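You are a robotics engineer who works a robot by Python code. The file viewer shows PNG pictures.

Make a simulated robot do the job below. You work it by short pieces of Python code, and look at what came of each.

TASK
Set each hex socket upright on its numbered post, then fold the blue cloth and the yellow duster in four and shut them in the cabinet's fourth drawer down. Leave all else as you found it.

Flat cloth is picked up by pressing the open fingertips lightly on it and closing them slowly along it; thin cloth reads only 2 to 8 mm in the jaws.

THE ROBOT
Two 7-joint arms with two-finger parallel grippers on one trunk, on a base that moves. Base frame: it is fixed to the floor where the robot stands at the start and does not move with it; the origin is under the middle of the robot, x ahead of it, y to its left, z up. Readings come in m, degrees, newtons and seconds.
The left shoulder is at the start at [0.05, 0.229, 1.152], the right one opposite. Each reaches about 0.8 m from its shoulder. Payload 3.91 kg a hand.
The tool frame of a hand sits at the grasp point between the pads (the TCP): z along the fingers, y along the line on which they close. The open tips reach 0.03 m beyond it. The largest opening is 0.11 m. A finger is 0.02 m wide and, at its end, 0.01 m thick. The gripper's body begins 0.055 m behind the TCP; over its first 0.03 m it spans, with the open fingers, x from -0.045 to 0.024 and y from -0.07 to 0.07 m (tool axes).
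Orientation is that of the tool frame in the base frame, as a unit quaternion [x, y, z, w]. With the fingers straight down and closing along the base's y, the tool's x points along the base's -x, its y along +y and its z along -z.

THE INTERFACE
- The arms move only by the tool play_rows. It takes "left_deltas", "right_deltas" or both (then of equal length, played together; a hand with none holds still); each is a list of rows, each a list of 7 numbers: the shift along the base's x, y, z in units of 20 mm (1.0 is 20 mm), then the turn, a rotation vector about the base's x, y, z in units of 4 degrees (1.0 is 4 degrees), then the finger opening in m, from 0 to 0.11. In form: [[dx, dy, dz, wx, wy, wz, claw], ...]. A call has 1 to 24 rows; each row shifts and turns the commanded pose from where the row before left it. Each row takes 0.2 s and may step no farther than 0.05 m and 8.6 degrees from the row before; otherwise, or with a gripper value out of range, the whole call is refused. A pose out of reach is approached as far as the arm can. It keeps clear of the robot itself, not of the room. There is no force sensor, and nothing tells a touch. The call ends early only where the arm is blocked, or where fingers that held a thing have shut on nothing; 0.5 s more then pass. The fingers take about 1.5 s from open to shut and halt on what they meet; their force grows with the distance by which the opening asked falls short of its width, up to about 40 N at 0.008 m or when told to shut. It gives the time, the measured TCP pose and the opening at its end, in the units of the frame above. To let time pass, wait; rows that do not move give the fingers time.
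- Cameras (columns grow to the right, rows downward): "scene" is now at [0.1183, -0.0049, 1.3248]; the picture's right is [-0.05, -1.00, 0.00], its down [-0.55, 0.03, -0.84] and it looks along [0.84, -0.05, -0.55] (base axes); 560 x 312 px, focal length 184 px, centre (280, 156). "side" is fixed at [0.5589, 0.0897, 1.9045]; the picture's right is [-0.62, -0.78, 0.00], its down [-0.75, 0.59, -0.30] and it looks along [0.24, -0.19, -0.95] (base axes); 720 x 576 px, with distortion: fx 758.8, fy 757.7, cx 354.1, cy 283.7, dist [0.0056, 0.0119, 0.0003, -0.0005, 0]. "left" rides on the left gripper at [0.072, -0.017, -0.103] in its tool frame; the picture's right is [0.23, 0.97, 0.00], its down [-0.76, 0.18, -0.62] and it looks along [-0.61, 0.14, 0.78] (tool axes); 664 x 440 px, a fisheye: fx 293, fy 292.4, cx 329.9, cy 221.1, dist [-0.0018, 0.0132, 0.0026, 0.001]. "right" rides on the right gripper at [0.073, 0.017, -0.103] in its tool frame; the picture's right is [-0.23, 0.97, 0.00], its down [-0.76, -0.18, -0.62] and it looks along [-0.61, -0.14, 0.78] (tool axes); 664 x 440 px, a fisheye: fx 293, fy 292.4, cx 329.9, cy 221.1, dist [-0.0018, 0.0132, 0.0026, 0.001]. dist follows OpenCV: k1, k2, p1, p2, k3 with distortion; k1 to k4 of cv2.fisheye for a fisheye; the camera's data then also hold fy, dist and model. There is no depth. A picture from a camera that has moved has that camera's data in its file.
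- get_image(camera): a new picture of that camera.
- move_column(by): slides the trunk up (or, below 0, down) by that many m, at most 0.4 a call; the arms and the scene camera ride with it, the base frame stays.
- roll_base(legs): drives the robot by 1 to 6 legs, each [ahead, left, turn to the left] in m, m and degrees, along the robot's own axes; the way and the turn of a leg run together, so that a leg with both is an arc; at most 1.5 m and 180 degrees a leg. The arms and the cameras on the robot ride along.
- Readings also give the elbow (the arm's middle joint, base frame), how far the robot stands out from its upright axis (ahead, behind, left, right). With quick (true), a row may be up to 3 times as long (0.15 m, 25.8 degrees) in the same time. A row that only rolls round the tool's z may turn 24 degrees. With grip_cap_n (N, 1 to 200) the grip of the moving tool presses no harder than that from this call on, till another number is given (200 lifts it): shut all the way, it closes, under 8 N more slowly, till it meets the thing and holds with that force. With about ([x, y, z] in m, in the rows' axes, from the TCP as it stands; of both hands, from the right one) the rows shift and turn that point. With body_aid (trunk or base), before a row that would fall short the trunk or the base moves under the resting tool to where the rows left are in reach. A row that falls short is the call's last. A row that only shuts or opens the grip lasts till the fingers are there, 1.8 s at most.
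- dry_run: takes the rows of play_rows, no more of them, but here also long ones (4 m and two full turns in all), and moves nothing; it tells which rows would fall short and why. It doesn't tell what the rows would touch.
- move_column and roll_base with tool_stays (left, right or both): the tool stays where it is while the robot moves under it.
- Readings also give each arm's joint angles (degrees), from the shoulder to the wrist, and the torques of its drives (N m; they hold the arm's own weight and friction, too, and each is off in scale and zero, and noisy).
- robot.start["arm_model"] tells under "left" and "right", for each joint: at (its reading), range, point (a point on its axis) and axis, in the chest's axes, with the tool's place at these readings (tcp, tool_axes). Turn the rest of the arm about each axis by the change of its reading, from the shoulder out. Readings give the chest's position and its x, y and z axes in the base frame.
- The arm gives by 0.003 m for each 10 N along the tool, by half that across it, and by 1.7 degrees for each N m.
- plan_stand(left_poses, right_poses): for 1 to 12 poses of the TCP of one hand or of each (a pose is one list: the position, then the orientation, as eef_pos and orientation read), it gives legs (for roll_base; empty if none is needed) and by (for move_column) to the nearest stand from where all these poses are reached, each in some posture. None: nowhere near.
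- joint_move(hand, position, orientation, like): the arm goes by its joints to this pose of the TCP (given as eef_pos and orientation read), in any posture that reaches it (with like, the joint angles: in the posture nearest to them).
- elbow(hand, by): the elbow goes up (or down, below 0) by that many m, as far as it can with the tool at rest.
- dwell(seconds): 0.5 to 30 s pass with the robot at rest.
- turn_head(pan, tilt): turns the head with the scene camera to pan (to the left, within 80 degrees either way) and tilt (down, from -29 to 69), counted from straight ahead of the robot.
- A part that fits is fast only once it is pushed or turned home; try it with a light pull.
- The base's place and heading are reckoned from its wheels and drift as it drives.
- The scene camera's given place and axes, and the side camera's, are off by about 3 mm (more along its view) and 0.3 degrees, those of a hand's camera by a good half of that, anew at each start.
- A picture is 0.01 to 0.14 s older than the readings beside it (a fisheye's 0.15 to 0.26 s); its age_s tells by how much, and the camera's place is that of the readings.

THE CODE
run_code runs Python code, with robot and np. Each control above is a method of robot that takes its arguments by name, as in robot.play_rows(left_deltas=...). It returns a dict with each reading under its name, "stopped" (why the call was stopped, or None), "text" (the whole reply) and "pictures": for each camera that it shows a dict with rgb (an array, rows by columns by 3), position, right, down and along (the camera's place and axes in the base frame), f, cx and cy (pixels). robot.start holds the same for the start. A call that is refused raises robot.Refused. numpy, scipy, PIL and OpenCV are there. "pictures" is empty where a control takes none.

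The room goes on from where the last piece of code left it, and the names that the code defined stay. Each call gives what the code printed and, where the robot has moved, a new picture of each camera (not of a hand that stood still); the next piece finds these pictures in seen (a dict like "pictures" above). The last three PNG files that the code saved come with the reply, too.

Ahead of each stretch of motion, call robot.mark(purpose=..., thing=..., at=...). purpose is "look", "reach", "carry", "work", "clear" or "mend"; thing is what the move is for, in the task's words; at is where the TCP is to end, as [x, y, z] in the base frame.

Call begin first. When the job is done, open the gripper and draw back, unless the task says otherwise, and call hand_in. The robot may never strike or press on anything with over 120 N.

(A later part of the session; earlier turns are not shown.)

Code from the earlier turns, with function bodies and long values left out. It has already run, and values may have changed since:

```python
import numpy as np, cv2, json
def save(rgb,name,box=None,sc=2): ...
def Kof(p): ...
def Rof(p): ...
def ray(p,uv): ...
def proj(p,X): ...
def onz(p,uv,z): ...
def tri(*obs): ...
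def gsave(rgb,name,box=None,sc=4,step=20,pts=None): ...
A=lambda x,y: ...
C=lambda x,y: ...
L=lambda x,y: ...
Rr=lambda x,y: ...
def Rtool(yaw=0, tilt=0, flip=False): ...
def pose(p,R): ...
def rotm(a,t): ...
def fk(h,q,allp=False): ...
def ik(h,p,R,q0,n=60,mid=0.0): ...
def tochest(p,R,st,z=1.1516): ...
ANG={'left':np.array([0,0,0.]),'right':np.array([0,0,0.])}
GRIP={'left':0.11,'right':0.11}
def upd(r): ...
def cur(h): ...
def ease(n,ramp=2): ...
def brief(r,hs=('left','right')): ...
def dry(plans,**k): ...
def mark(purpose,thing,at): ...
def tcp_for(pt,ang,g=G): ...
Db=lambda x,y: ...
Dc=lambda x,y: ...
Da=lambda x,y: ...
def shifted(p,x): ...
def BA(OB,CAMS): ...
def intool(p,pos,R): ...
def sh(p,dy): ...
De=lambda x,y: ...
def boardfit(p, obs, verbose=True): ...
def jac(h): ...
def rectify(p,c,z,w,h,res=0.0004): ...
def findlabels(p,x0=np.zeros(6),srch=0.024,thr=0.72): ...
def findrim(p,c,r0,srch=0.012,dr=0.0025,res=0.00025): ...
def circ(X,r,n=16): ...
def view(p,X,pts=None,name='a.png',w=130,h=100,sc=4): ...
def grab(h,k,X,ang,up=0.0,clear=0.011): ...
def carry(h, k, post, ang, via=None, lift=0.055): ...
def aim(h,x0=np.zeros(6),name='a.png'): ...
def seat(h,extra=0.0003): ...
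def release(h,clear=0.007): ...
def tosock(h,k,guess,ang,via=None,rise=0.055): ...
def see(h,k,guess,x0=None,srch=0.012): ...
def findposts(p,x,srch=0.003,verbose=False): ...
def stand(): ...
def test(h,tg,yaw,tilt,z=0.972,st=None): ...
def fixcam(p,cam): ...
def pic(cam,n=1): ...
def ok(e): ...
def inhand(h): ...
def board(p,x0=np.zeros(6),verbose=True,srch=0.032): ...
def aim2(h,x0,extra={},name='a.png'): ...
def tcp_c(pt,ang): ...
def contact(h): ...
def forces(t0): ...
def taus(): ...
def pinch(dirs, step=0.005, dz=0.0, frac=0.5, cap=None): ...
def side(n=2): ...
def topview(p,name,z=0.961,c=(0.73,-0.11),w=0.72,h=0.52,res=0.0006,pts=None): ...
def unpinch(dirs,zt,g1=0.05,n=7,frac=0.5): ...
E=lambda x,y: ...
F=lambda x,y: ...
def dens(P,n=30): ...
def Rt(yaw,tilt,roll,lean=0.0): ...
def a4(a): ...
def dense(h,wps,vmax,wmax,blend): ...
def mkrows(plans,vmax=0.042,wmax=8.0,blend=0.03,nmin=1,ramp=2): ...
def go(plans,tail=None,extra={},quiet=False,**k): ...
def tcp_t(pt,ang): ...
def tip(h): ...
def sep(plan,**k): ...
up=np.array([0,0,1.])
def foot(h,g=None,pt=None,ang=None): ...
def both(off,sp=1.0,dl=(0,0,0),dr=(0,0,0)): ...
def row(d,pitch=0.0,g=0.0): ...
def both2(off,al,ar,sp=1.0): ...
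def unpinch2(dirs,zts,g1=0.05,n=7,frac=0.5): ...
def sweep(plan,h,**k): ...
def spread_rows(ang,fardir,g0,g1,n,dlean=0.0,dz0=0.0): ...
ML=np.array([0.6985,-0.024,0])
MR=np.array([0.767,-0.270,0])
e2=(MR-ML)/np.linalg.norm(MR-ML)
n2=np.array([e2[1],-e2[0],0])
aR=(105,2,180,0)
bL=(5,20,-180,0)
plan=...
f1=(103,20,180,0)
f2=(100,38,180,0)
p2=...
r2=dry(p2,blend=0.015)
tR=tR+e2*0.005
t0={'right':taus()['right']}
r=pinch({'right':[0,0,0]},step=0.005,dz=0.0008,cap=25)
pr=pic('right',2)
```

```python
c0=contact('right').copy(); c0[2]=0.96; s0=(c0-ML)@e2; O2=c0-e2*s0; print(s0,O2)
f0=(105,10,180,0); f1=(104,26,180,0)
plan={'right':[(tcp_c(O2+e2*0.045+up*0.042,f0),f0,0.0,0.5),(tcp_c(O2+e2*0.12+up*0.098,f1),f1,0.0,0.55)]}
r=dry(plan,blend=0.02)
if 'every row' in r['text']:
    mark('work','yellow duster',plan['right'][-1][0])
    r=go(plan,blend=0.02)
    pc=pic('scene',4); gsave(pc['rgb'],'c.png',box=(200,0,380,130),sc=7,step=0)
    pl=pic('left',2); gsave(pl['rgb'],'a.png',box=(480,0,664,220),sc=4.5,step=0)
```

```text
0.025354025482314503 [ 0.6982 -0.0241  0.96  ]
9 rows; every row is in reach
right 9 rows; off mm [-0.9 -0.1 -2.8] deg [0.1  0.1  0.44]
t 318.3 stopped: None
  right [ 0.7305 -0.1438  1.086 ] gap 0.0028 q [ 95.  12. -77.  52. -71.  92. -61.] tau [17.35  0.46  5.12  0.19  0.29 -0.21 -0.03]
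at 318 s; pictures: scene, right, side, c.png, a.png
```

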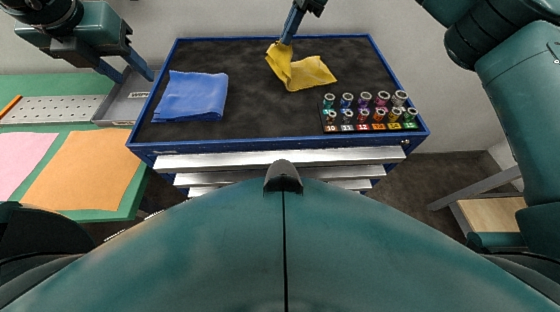

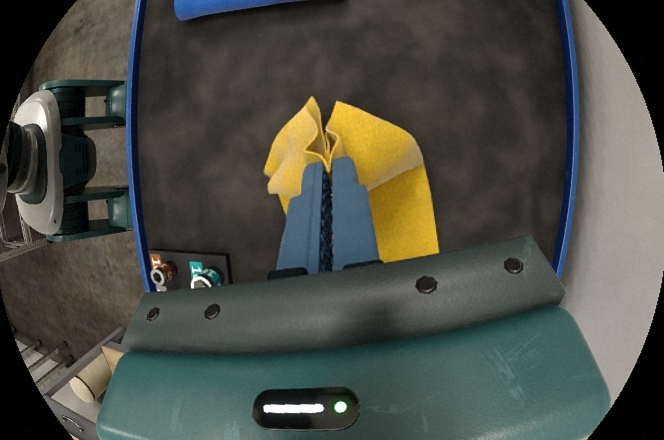

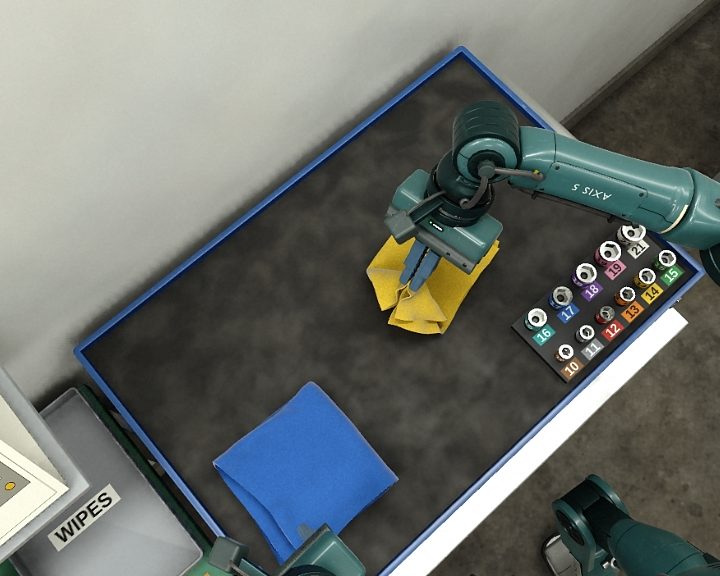

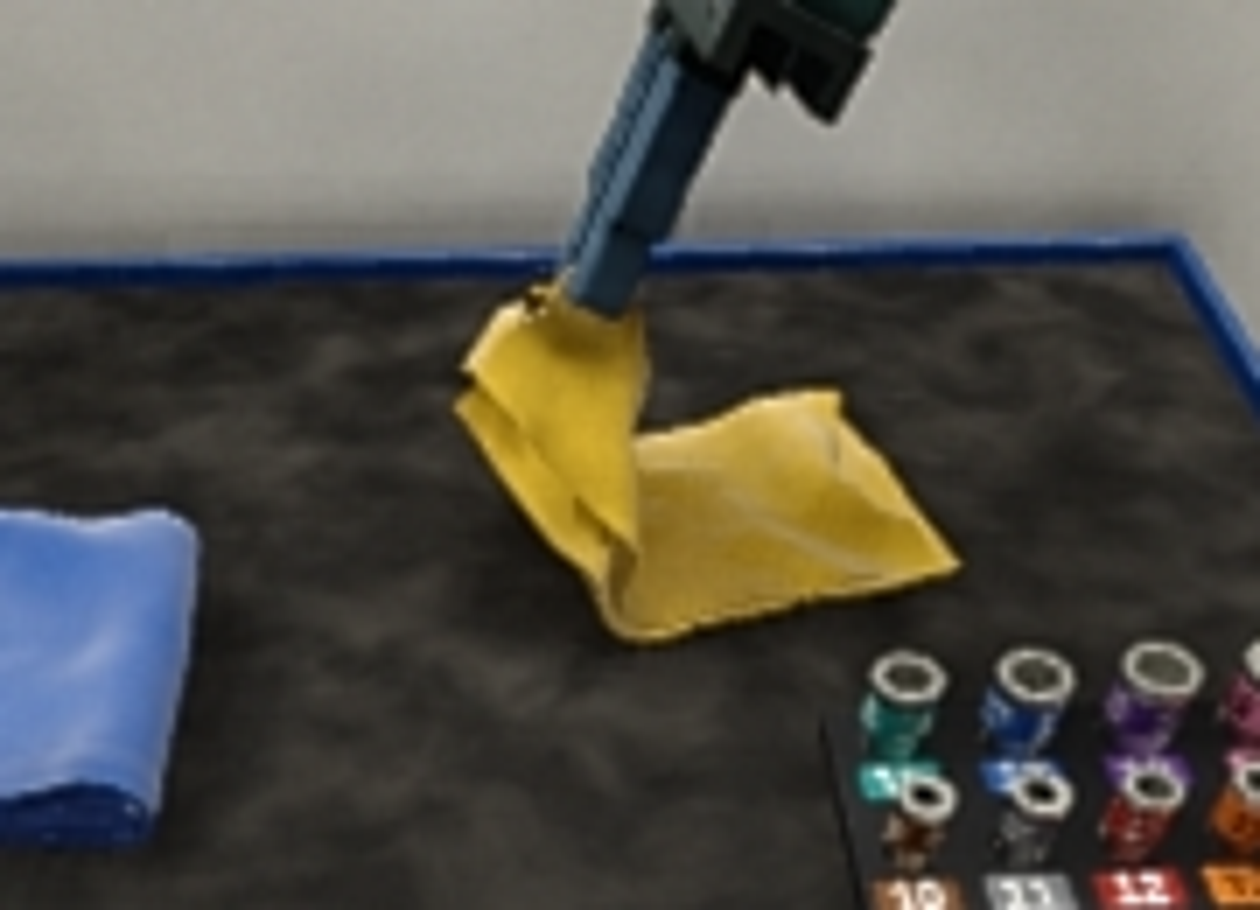

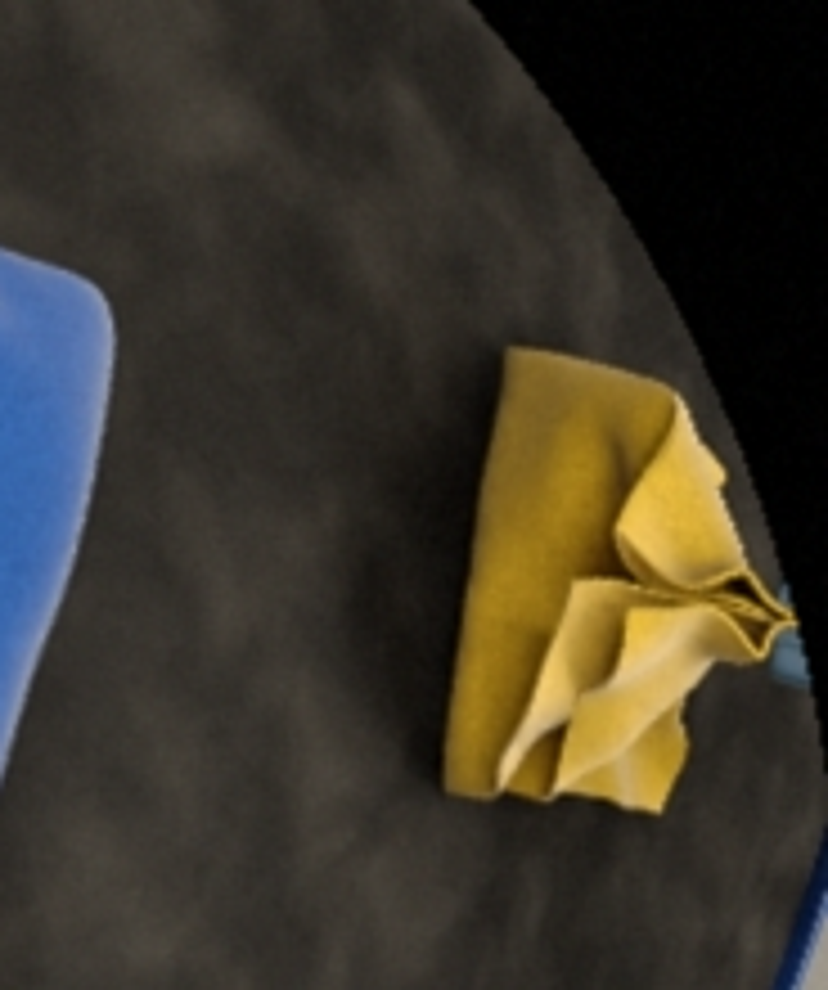

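```python
f2=(102,42,180,0); f3=(100,52,180,0)
plan={'right':[(tcp_c(O2+e2*0.175+up*0.075,f2),f2,0.0,0.5),(tcp_c(O2+e2*0.216+up*0.034,f3),f3,0.0,0.4)]}
r=dry(plan,blend=0.02)
if 'every row' in r['text']:
    mark('work','yellow duster',plan['right'][-1][0])
    r=go(plan,blend=0.02)
    pc=pic('scene',4); gsave(pc['rgb'],'c.png',box=(240,10,380,120),sc=8,step=0)
    pr=pic('right',2); gsave(pr['rgb'],'b.png',box=(180,0,480,280),sc=3.6,step=0)
    ps=side(3); topview(ps,'t1.png',0.96,(0.74,-0.2),0.3,0.22,0.00025)
```

```text
9 rows; every row is in reach
right 9 rows; off mm [ 0.4 -0.4  0.1] deg [ 0.2  -0.18 -0.35]
t 320.6 stopped: None
  right [ 0.7595 -0.2495  1.02  ] gap 0.0028 q [ 79.  26. -66.  47. -59.  88. -80.] tau [17.3   0.95  4.78  1.78  0.71 -0.16 -0.03]
at 321 s; pictures: scene, right, side, c.png, b.png, t1.png
```

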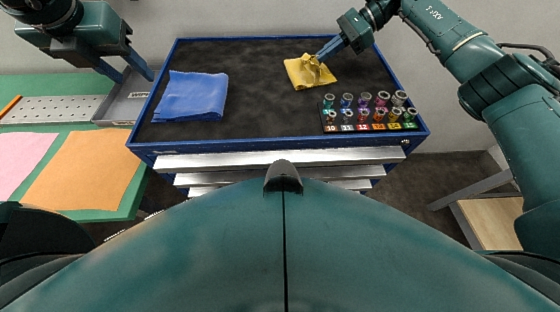

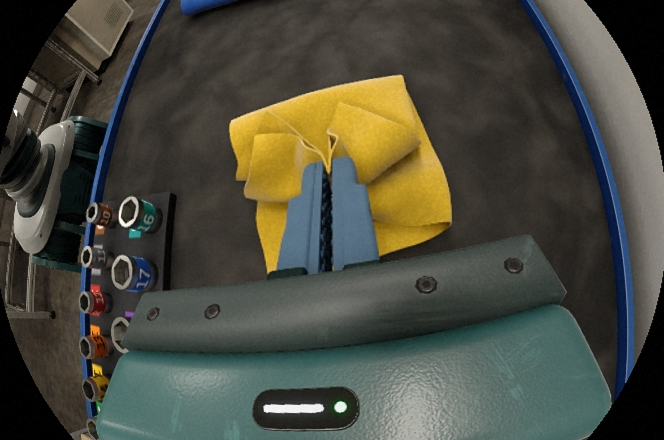

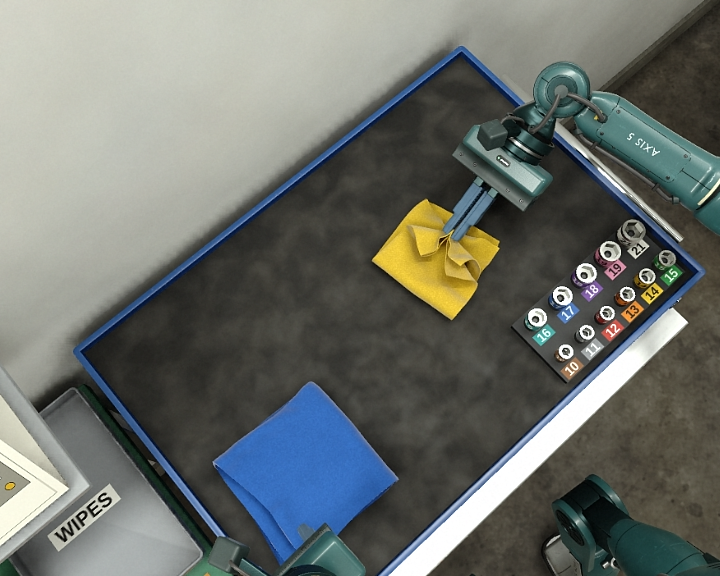

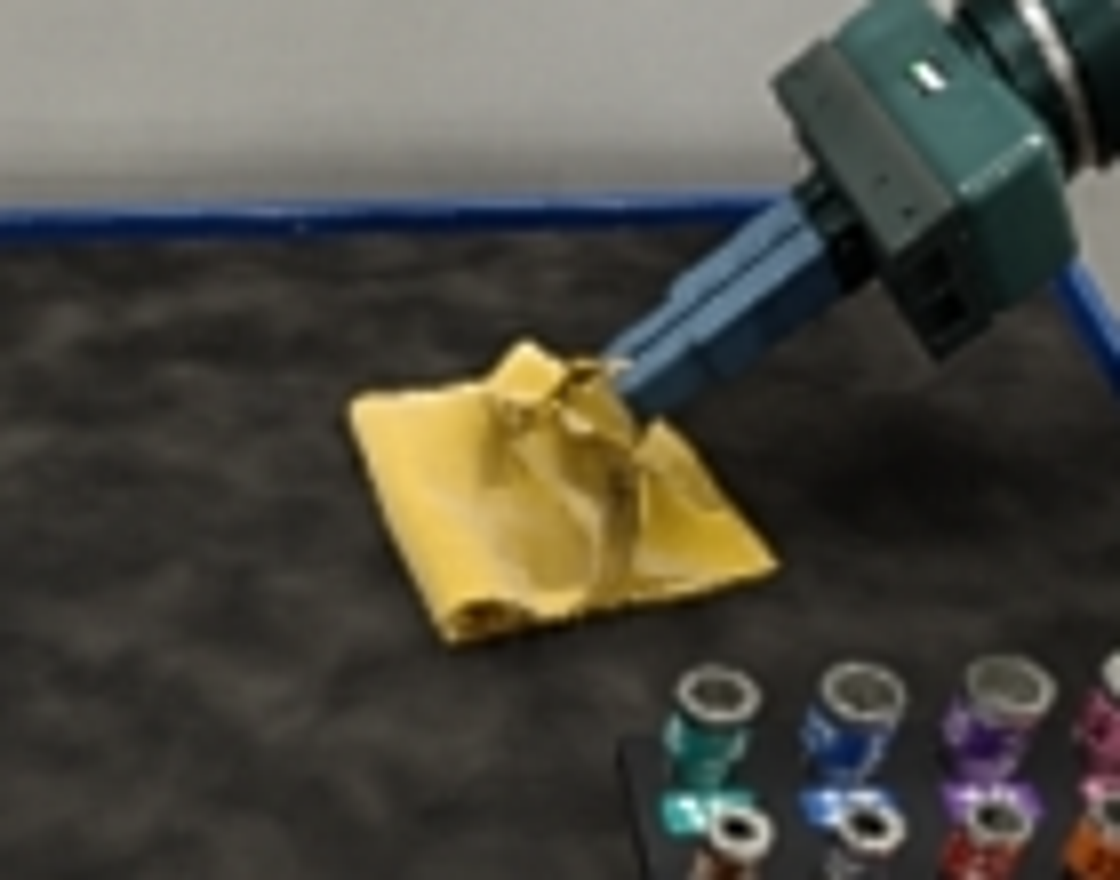

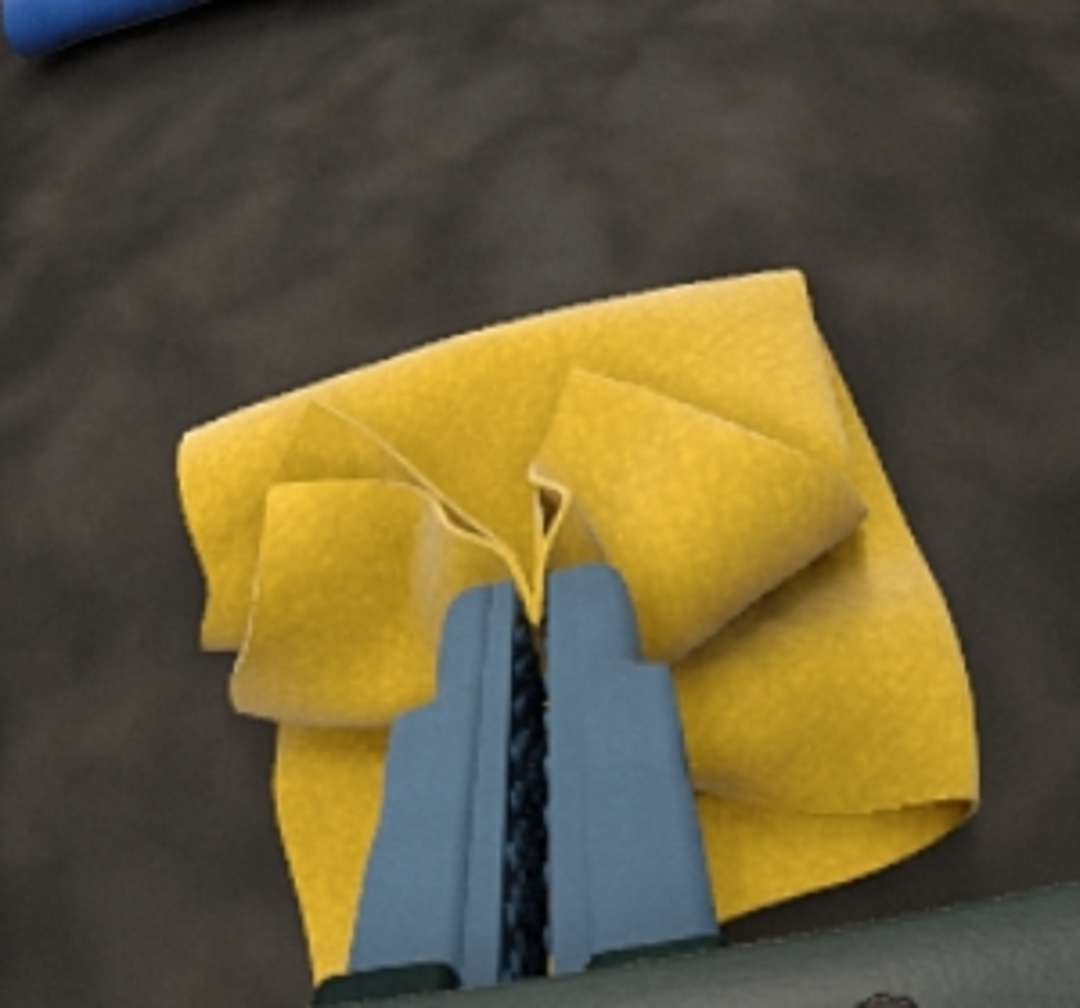

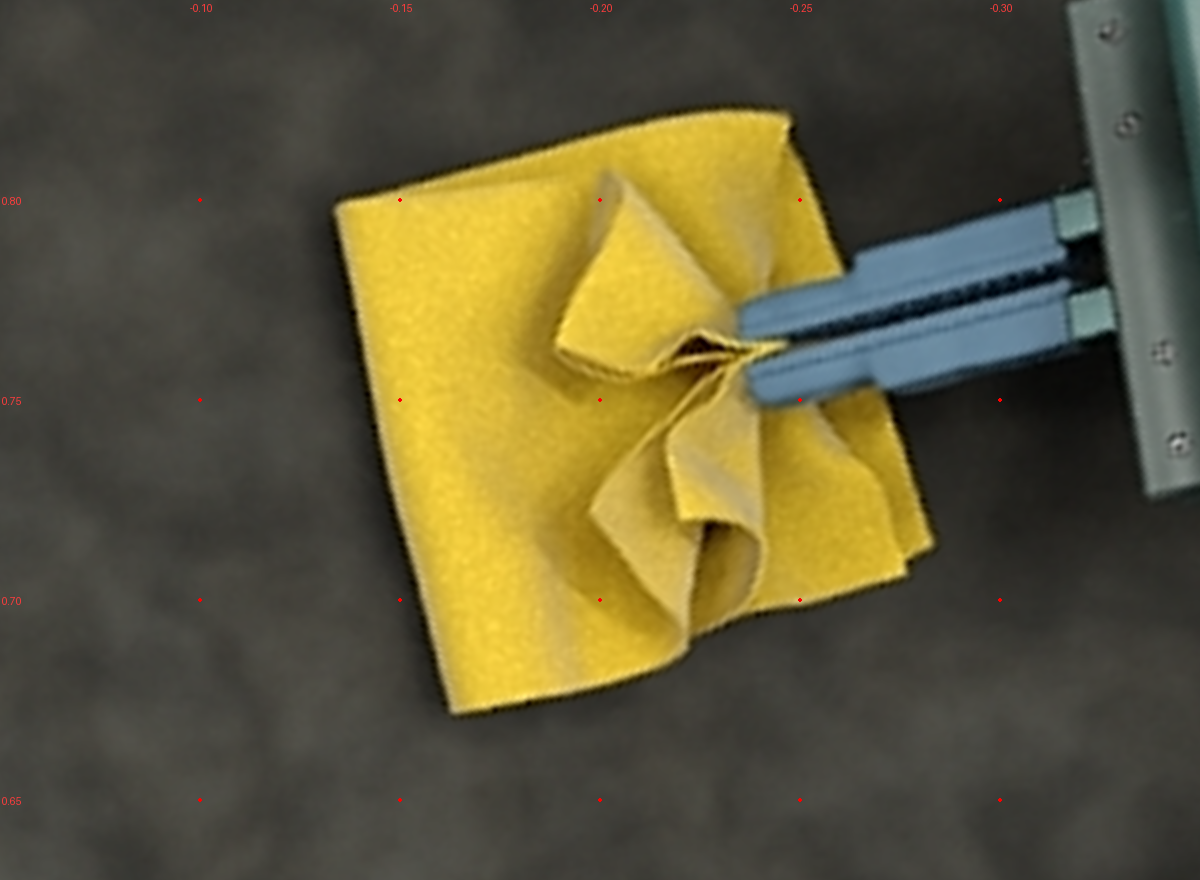

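```python
c0=contact('right').copy(); f4=(96,40,180,0)
mark('clear','yellow duster',tcp_c(c0+e2*0.03+up*0.045,f4))
r=upd(robot.play_rows(right_deltas=[[0,0,0,0,0,0,0.016]])); GRIP['right']=0.016
r=go({'right':[(tcp_c(c0+e2*0.022+up*0.012,f3),f3,0.016,0.5),(tcp_c(c0+e2*0.025+up*0.045,f4),f4,0.014)]},blend=0.012)
pc=pic('scene',4); gsave(pc['rgb'],'c.png',box=(240,10,380,120),sc=8,step=0)
pr=pic('right',2); gsave(pr['rgb'],'b.png',box=(180,0,480,280),sc=3.6,step=20)
ps=side(3); topview(ps,'t1.png',0.96,(0.74,-0.2),0.3,0.22,0.00025)
```

```text
right 5 rows; off mm [-0.4 -0.1  0.1] deg [-0.02  0.35 -0.09]
t 322.9 stopped: None
  right [ 0.7642 -0.268   1.0682] gap 0.0157 q [ 88.  27. -70.  49. -65.  91. -70.] tau [17.47 -0.48  5.03  0.69  0.57 -0.12 -0.07]
at 323 s; pictures: scene, right, side, c.png, b.png, t1.png
```

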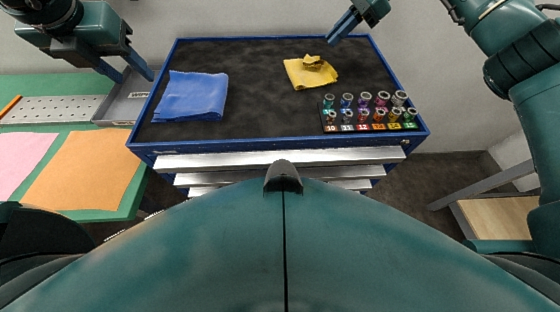

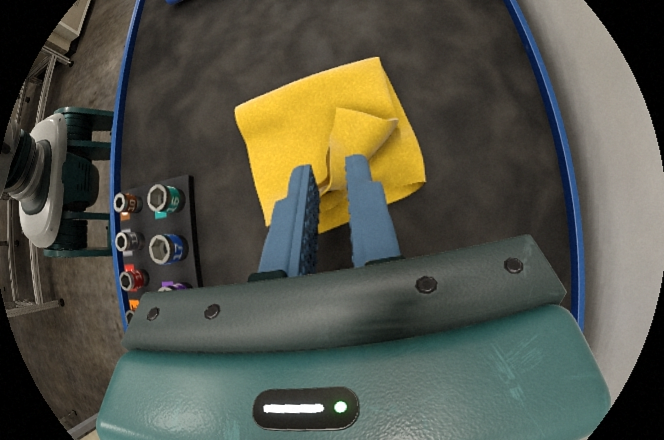

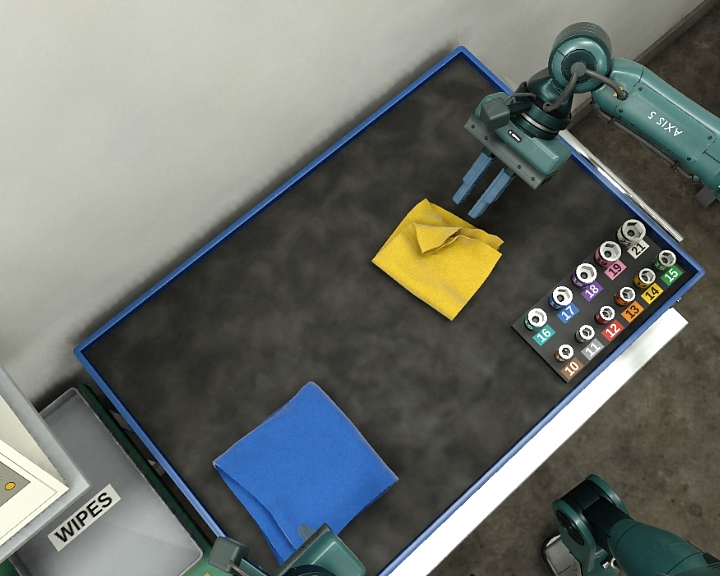

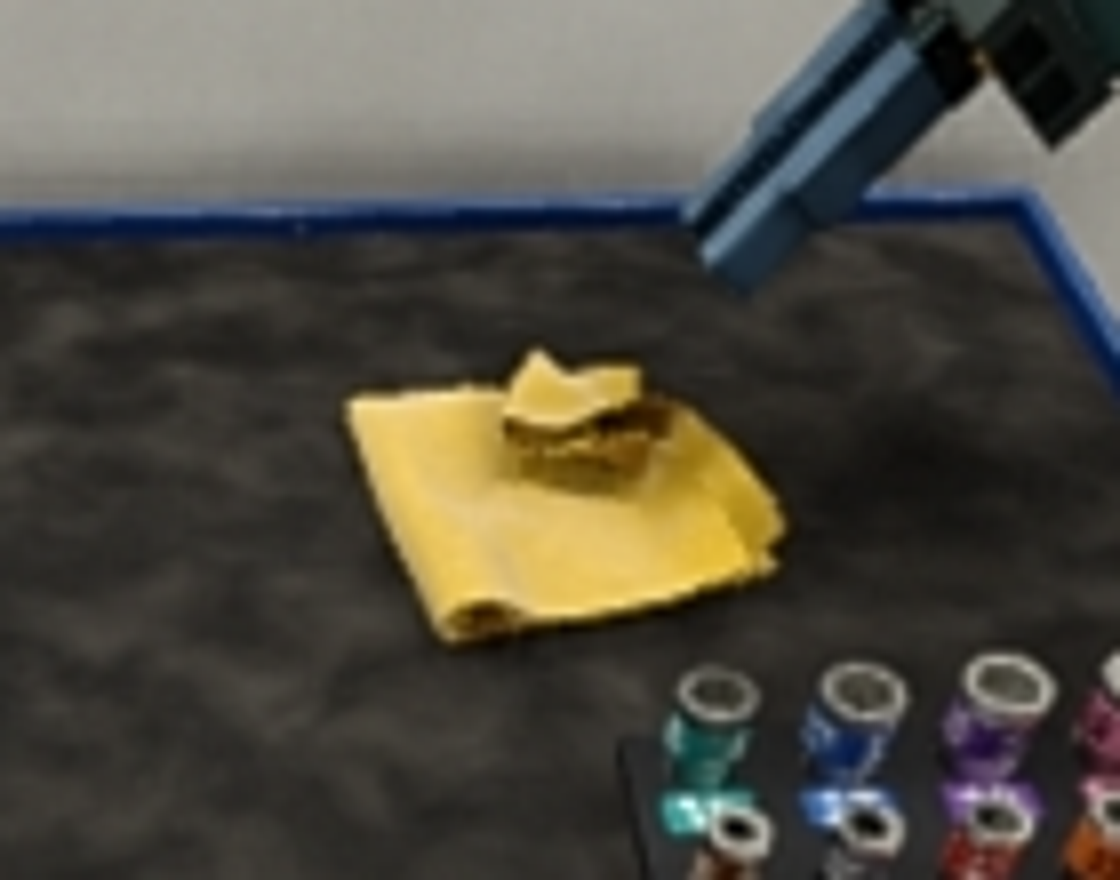

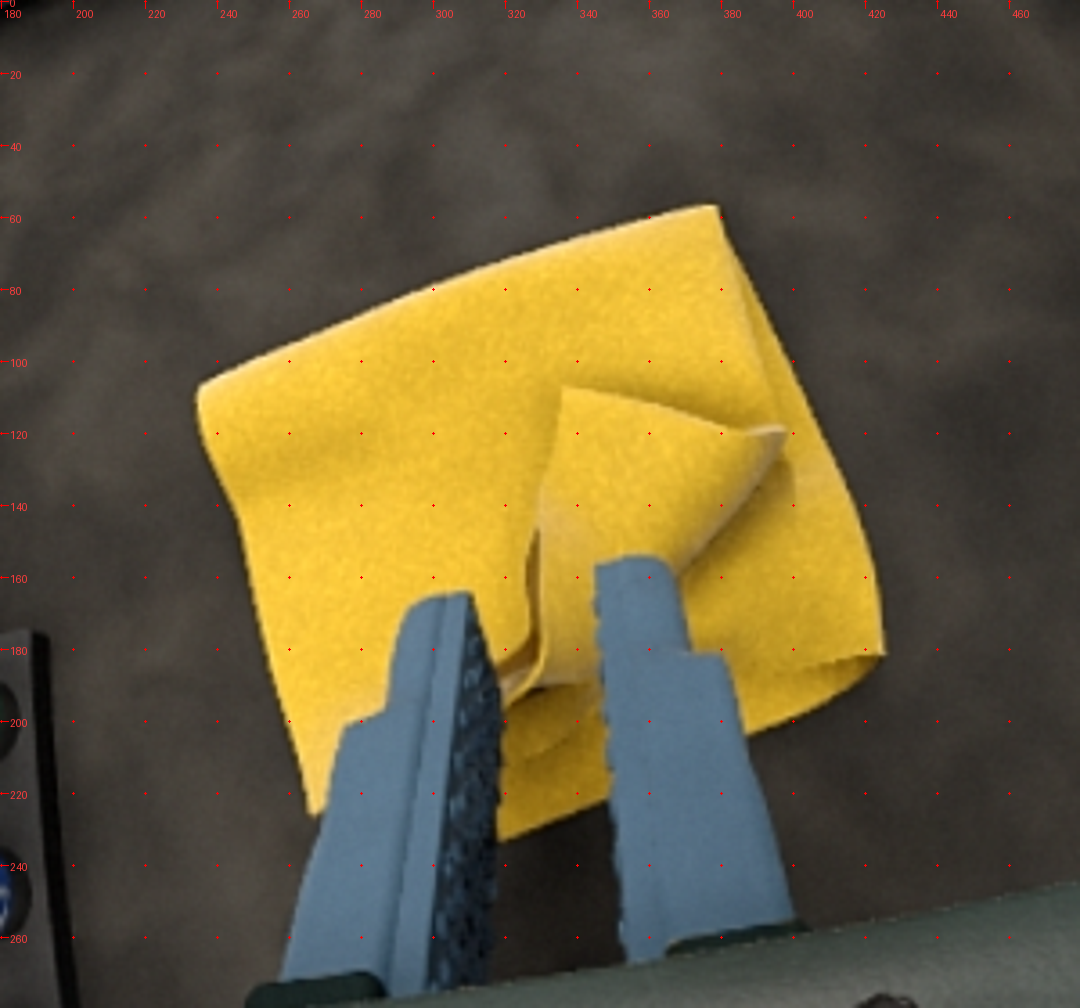

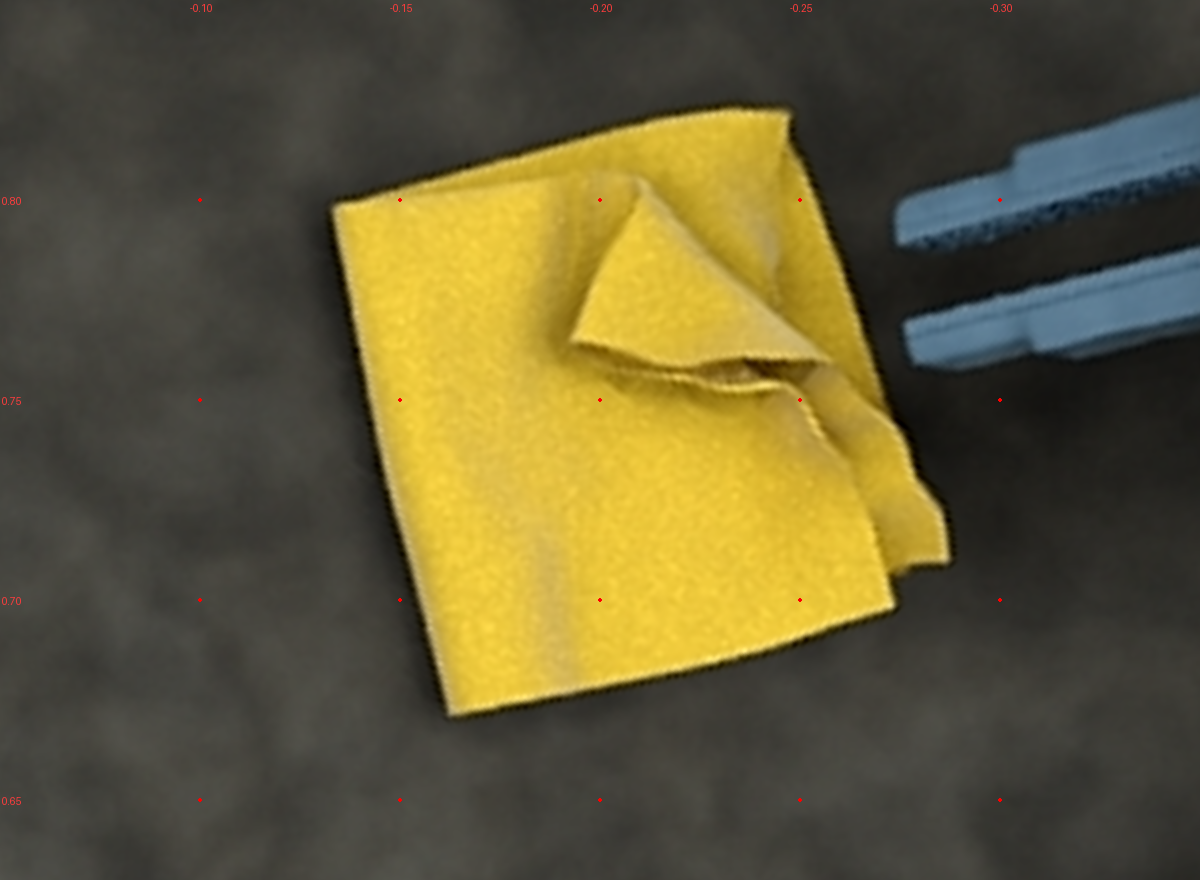

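```python
aR=(47,14,180,-1.5); sR=np.array([0.7325,-0.1755,0.9615])
yv=Rt(*aR)[:,1]; print(yv, foot('right',0.014,sR,aR))
plan={'right':[(tcp_c(sR+up*0.06+[0.008,-0.025,0],(62,20,180,0)),(62,20,180,0),0.014),(tcp_c(sR+up*0.035,aR),aR,0.014,0.6),(tcp_c(sR+up*0.018,aR),aR,0.014,0.4)]}
r=dry(plan,blend=0.012)
if 'every row' in r['text']:
    mark('mend','yellow duster',plan['right'][-1][0])
    r=go(plan,blend=0.012)
    pr=pic('right',2); topview(pr,'b.png',0.965,(0.75,-0.19),0.2,0.18,0.00022,foot('right')+foot('right',pt=contact('right')+0.02*np.array([0.68,0.73,0])))
```

```text
[ 0.7311 -0.6818  0.0262] [array([ 0.7201, -0.1639,  0.9611]), array([ 0.7274, -0.1707,  0.9613]), array([ 0.7376, -0.1803,  0.9617]), array([ 0.7449, -0.1871,  0.9619])]
10 rows; every row is in reach
right 10 rows; off mm [-0.  -0.2 -0.3] deg [-0.19 -0.1   0.19]
t 325.3 stopped: None
  right [ 0.7335 -0.1734  1.0102] gap 0.0157 q [ 95.  20. -91.  74. -89.  79.   7.] tau [15.84  0.12  6.52 -0.64 -0.12 -0.24 -0.14]
at 325 s; pictures: scene, right, side, b.png
```

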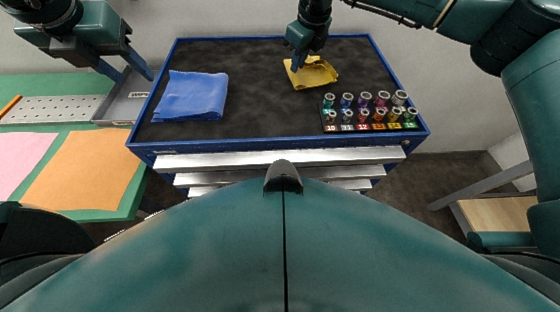

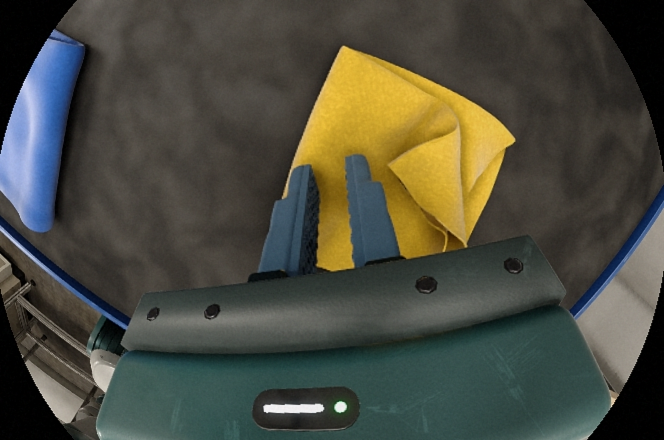

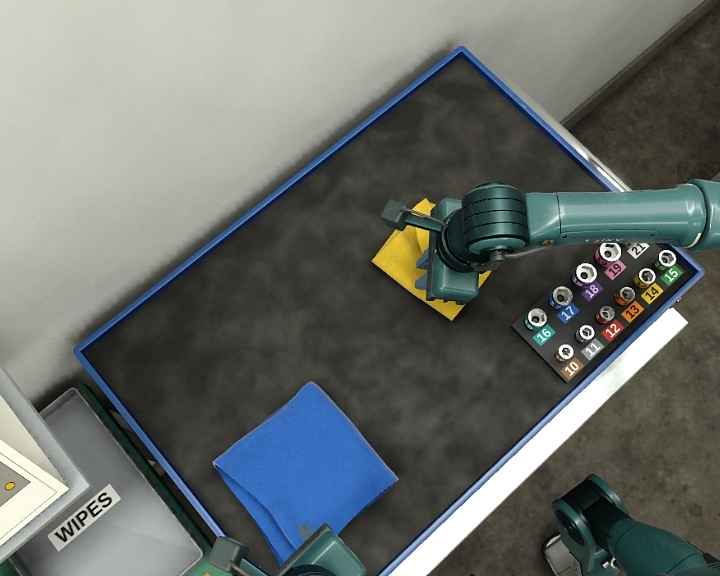

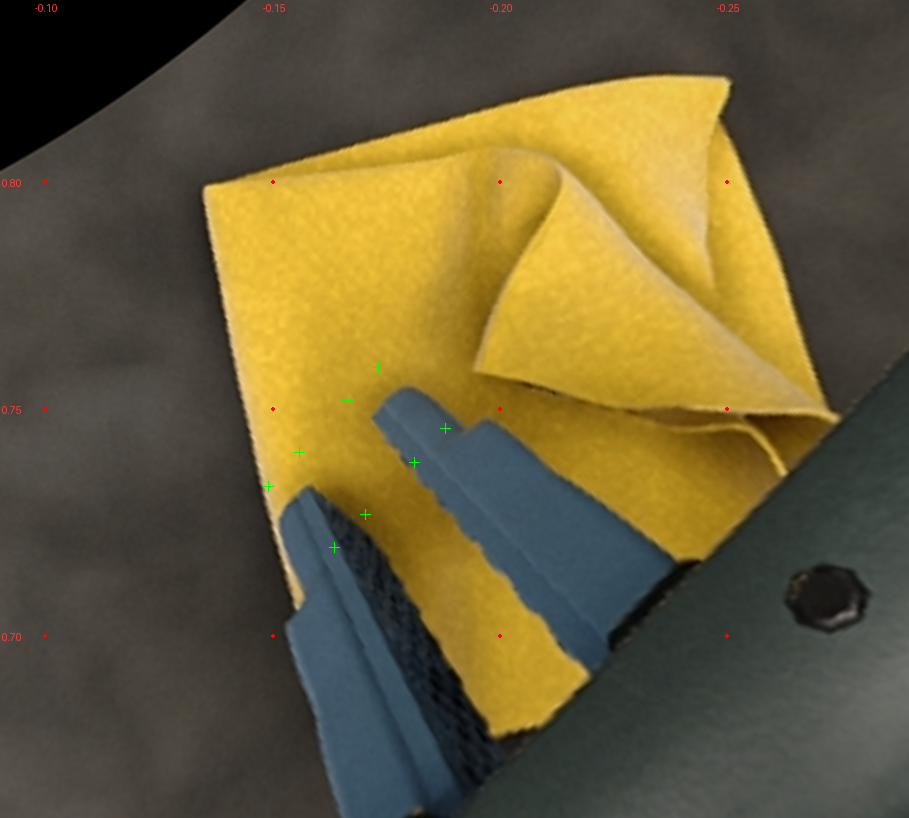

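```python
sR=sR+np.array([0.73,-0.68,0])*0.003
t0={'right':taus()['right']}
r=go({'right':[(tcp_c(sR,aR),aR,0.014,0.25)]}); forces(t0)
```

```text
right 4 rows; off mm [-0.4  0.6  0.7] deg [-0.09 -0.07  0.25]
t 326.7 stopped: None
  right [ 0.7353 -0.1747  0.9932] gap 0.0129 q [ 94.  20. -91.  74. -90.  77.   7.] tau [15.16 -0.05  5.68 -0.88 -0.1  -0.11 -0.08]
right force ~ [-0.6 -0.1  1.8] contact pt [ 0.7343 -0.177   0.9622]
at 327 s; pictures: scene, right, side
```

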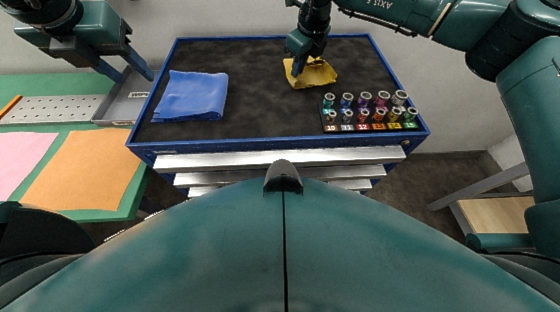

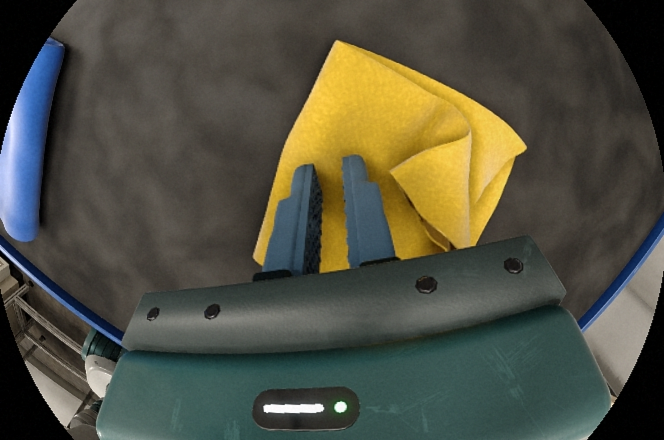

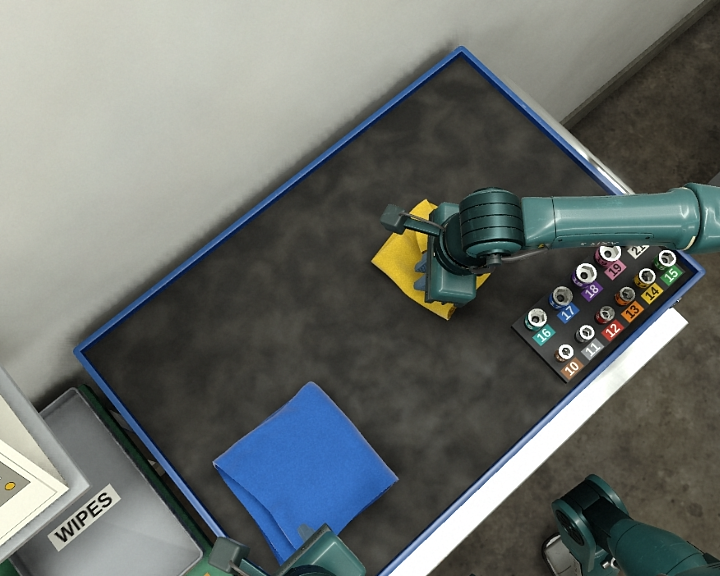

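```python
rr=spread_rows(aR,np.array([-0.73,0.68,0]),0.014,0.108,11,-0.6,-0.002); print(np.array(rr).round(3)[1])
mark('mend','yellow duster',cur('right')[0]+np.array([0.73,-0.68,0])*0.047)
r=upd(robot.play_rows(right_deltas=rr)); brief(r,['right']); forces(t0)
ANG['right'][3]-=0.6; GRIP['right']=0.108
pc=pic('scene',4); gsave(pc['rgb'],'c.png',box=(240,10,380,120),sc=8,step=0)
```

```text
[ 0.155 -0.145  0.006 -0.009 -0.01   0.     0.023]
t 329.4 stopped: None
  right [ 0.7685 -0.206   0.9947] gap 0.1078 q [ 93.  20. -91.  65. -89.  78.  -2.] tau [14.47  0.43  4.56 -0.98 -0.48 -0.07 -0.15]
right force ~ [-1.   0.8  3.5] contact pt [ 0.7676 -0.2084  0.9637]
at 329 s; pictures: scene, right, side, c.png
```

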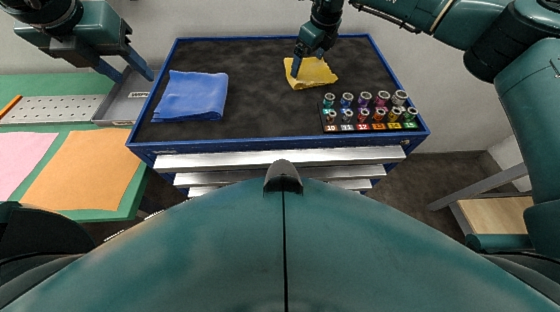

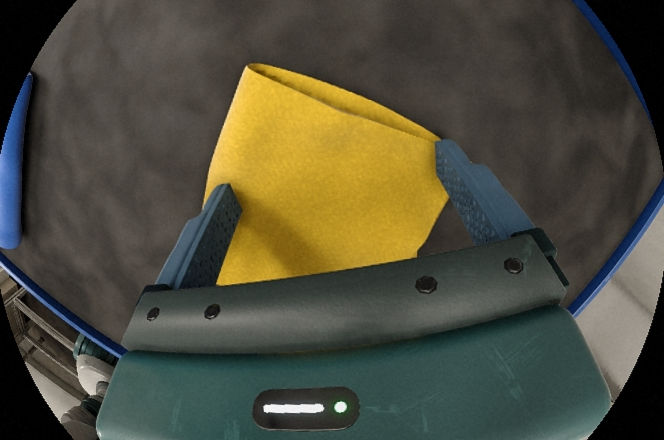

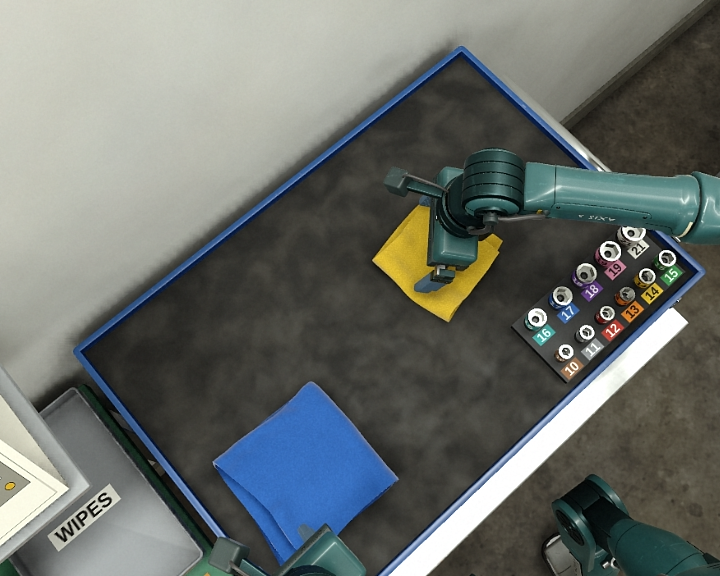

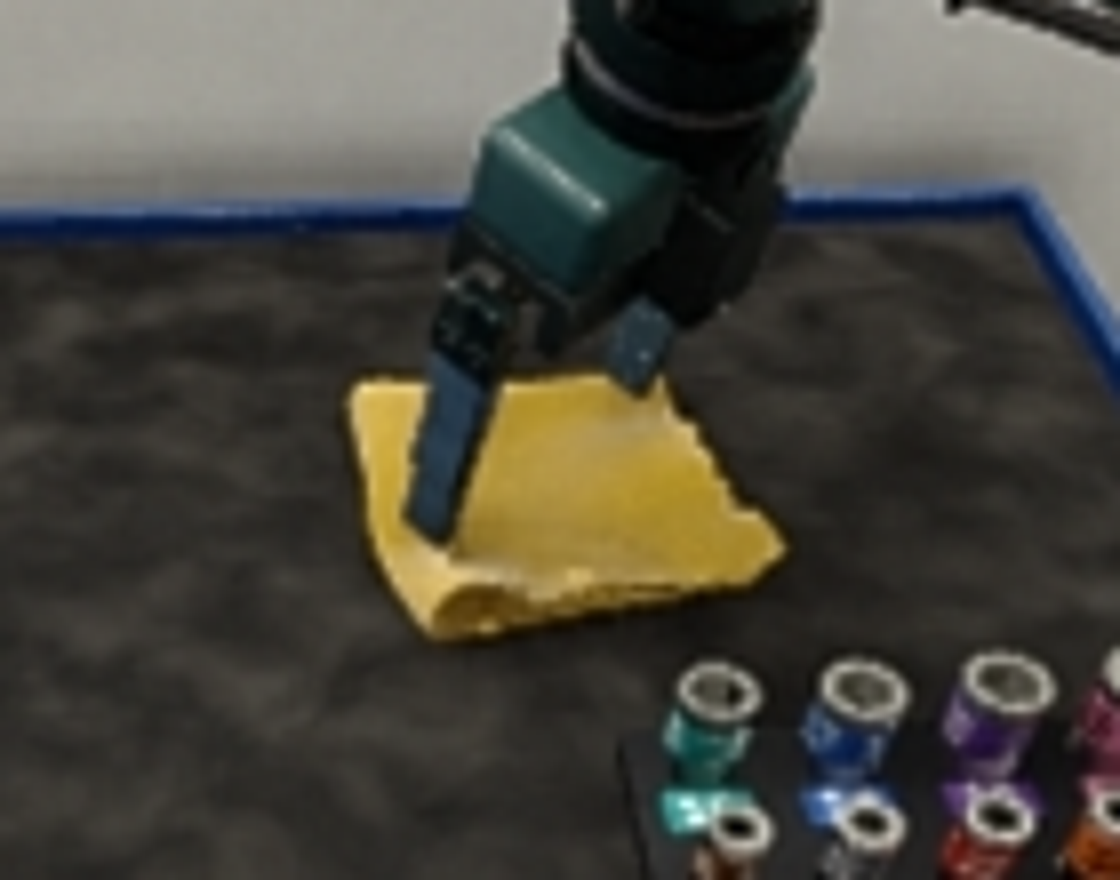

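```python
r0=contact('right').copy(); aR0=tuple(ANG['right'])
pR=(75,10,180,-35); bL=(12,22,-180,0)
plan={'right':[(tcp_c(r0+up*0.035,aR0),aR0,0.108,0.6),(np.array([0.62,-0.37,1.10]),pR,0.055)],
      'left':[(tcp_c([0.665,-0.035,1.06],bL),bL,0.042)]}
r=dry(plan,blend=0.02)
if 'every row' in r['text']:
    mark('clear','yellow duster',plan['right'][-1][0])
    r=go(plan,blend=0.02)
    pl=pic('left',3); ps=side(4); pc=pic('scene',4)
    topview(ps,'t1.png',0.963,(0.74,-0.2),0.3,0.22,0.00025)
    gsave(pc['rgb'],'c.png',box=(140,20,360,140),sc=6,step=0)
```

```text
9 rows; every row is in reach
right 9 rows; off mm [ 1.2 -0.5 -2.2] deg [-0.04 -0.39  0.2 ]
left 9 rows; off mm [ 0.2 -0.1 -0.4] deg [-0.03 -0.01 -0.43]
t 331.8 stopped: None
  right [ 0.6212 -0.3705  1.0978] gap 0.0549 q [ 108.   66.  -90.  126. -105.   80.  -17.] tau [ 8.78 -1.76  6.34 -1.87 -0.43 -0.41 -0.12]
  left [ 0.6633 -0.0355  1.0906] gap 0.0416 q [ 127.   22. -116.   98.  -79.   73.   82.] tau [13.08  1.51  5.09 -3.62 -0.35 -0.17  0.02]
at 332 s; pictures: scene, right, left, side, t1.png, c.png
```

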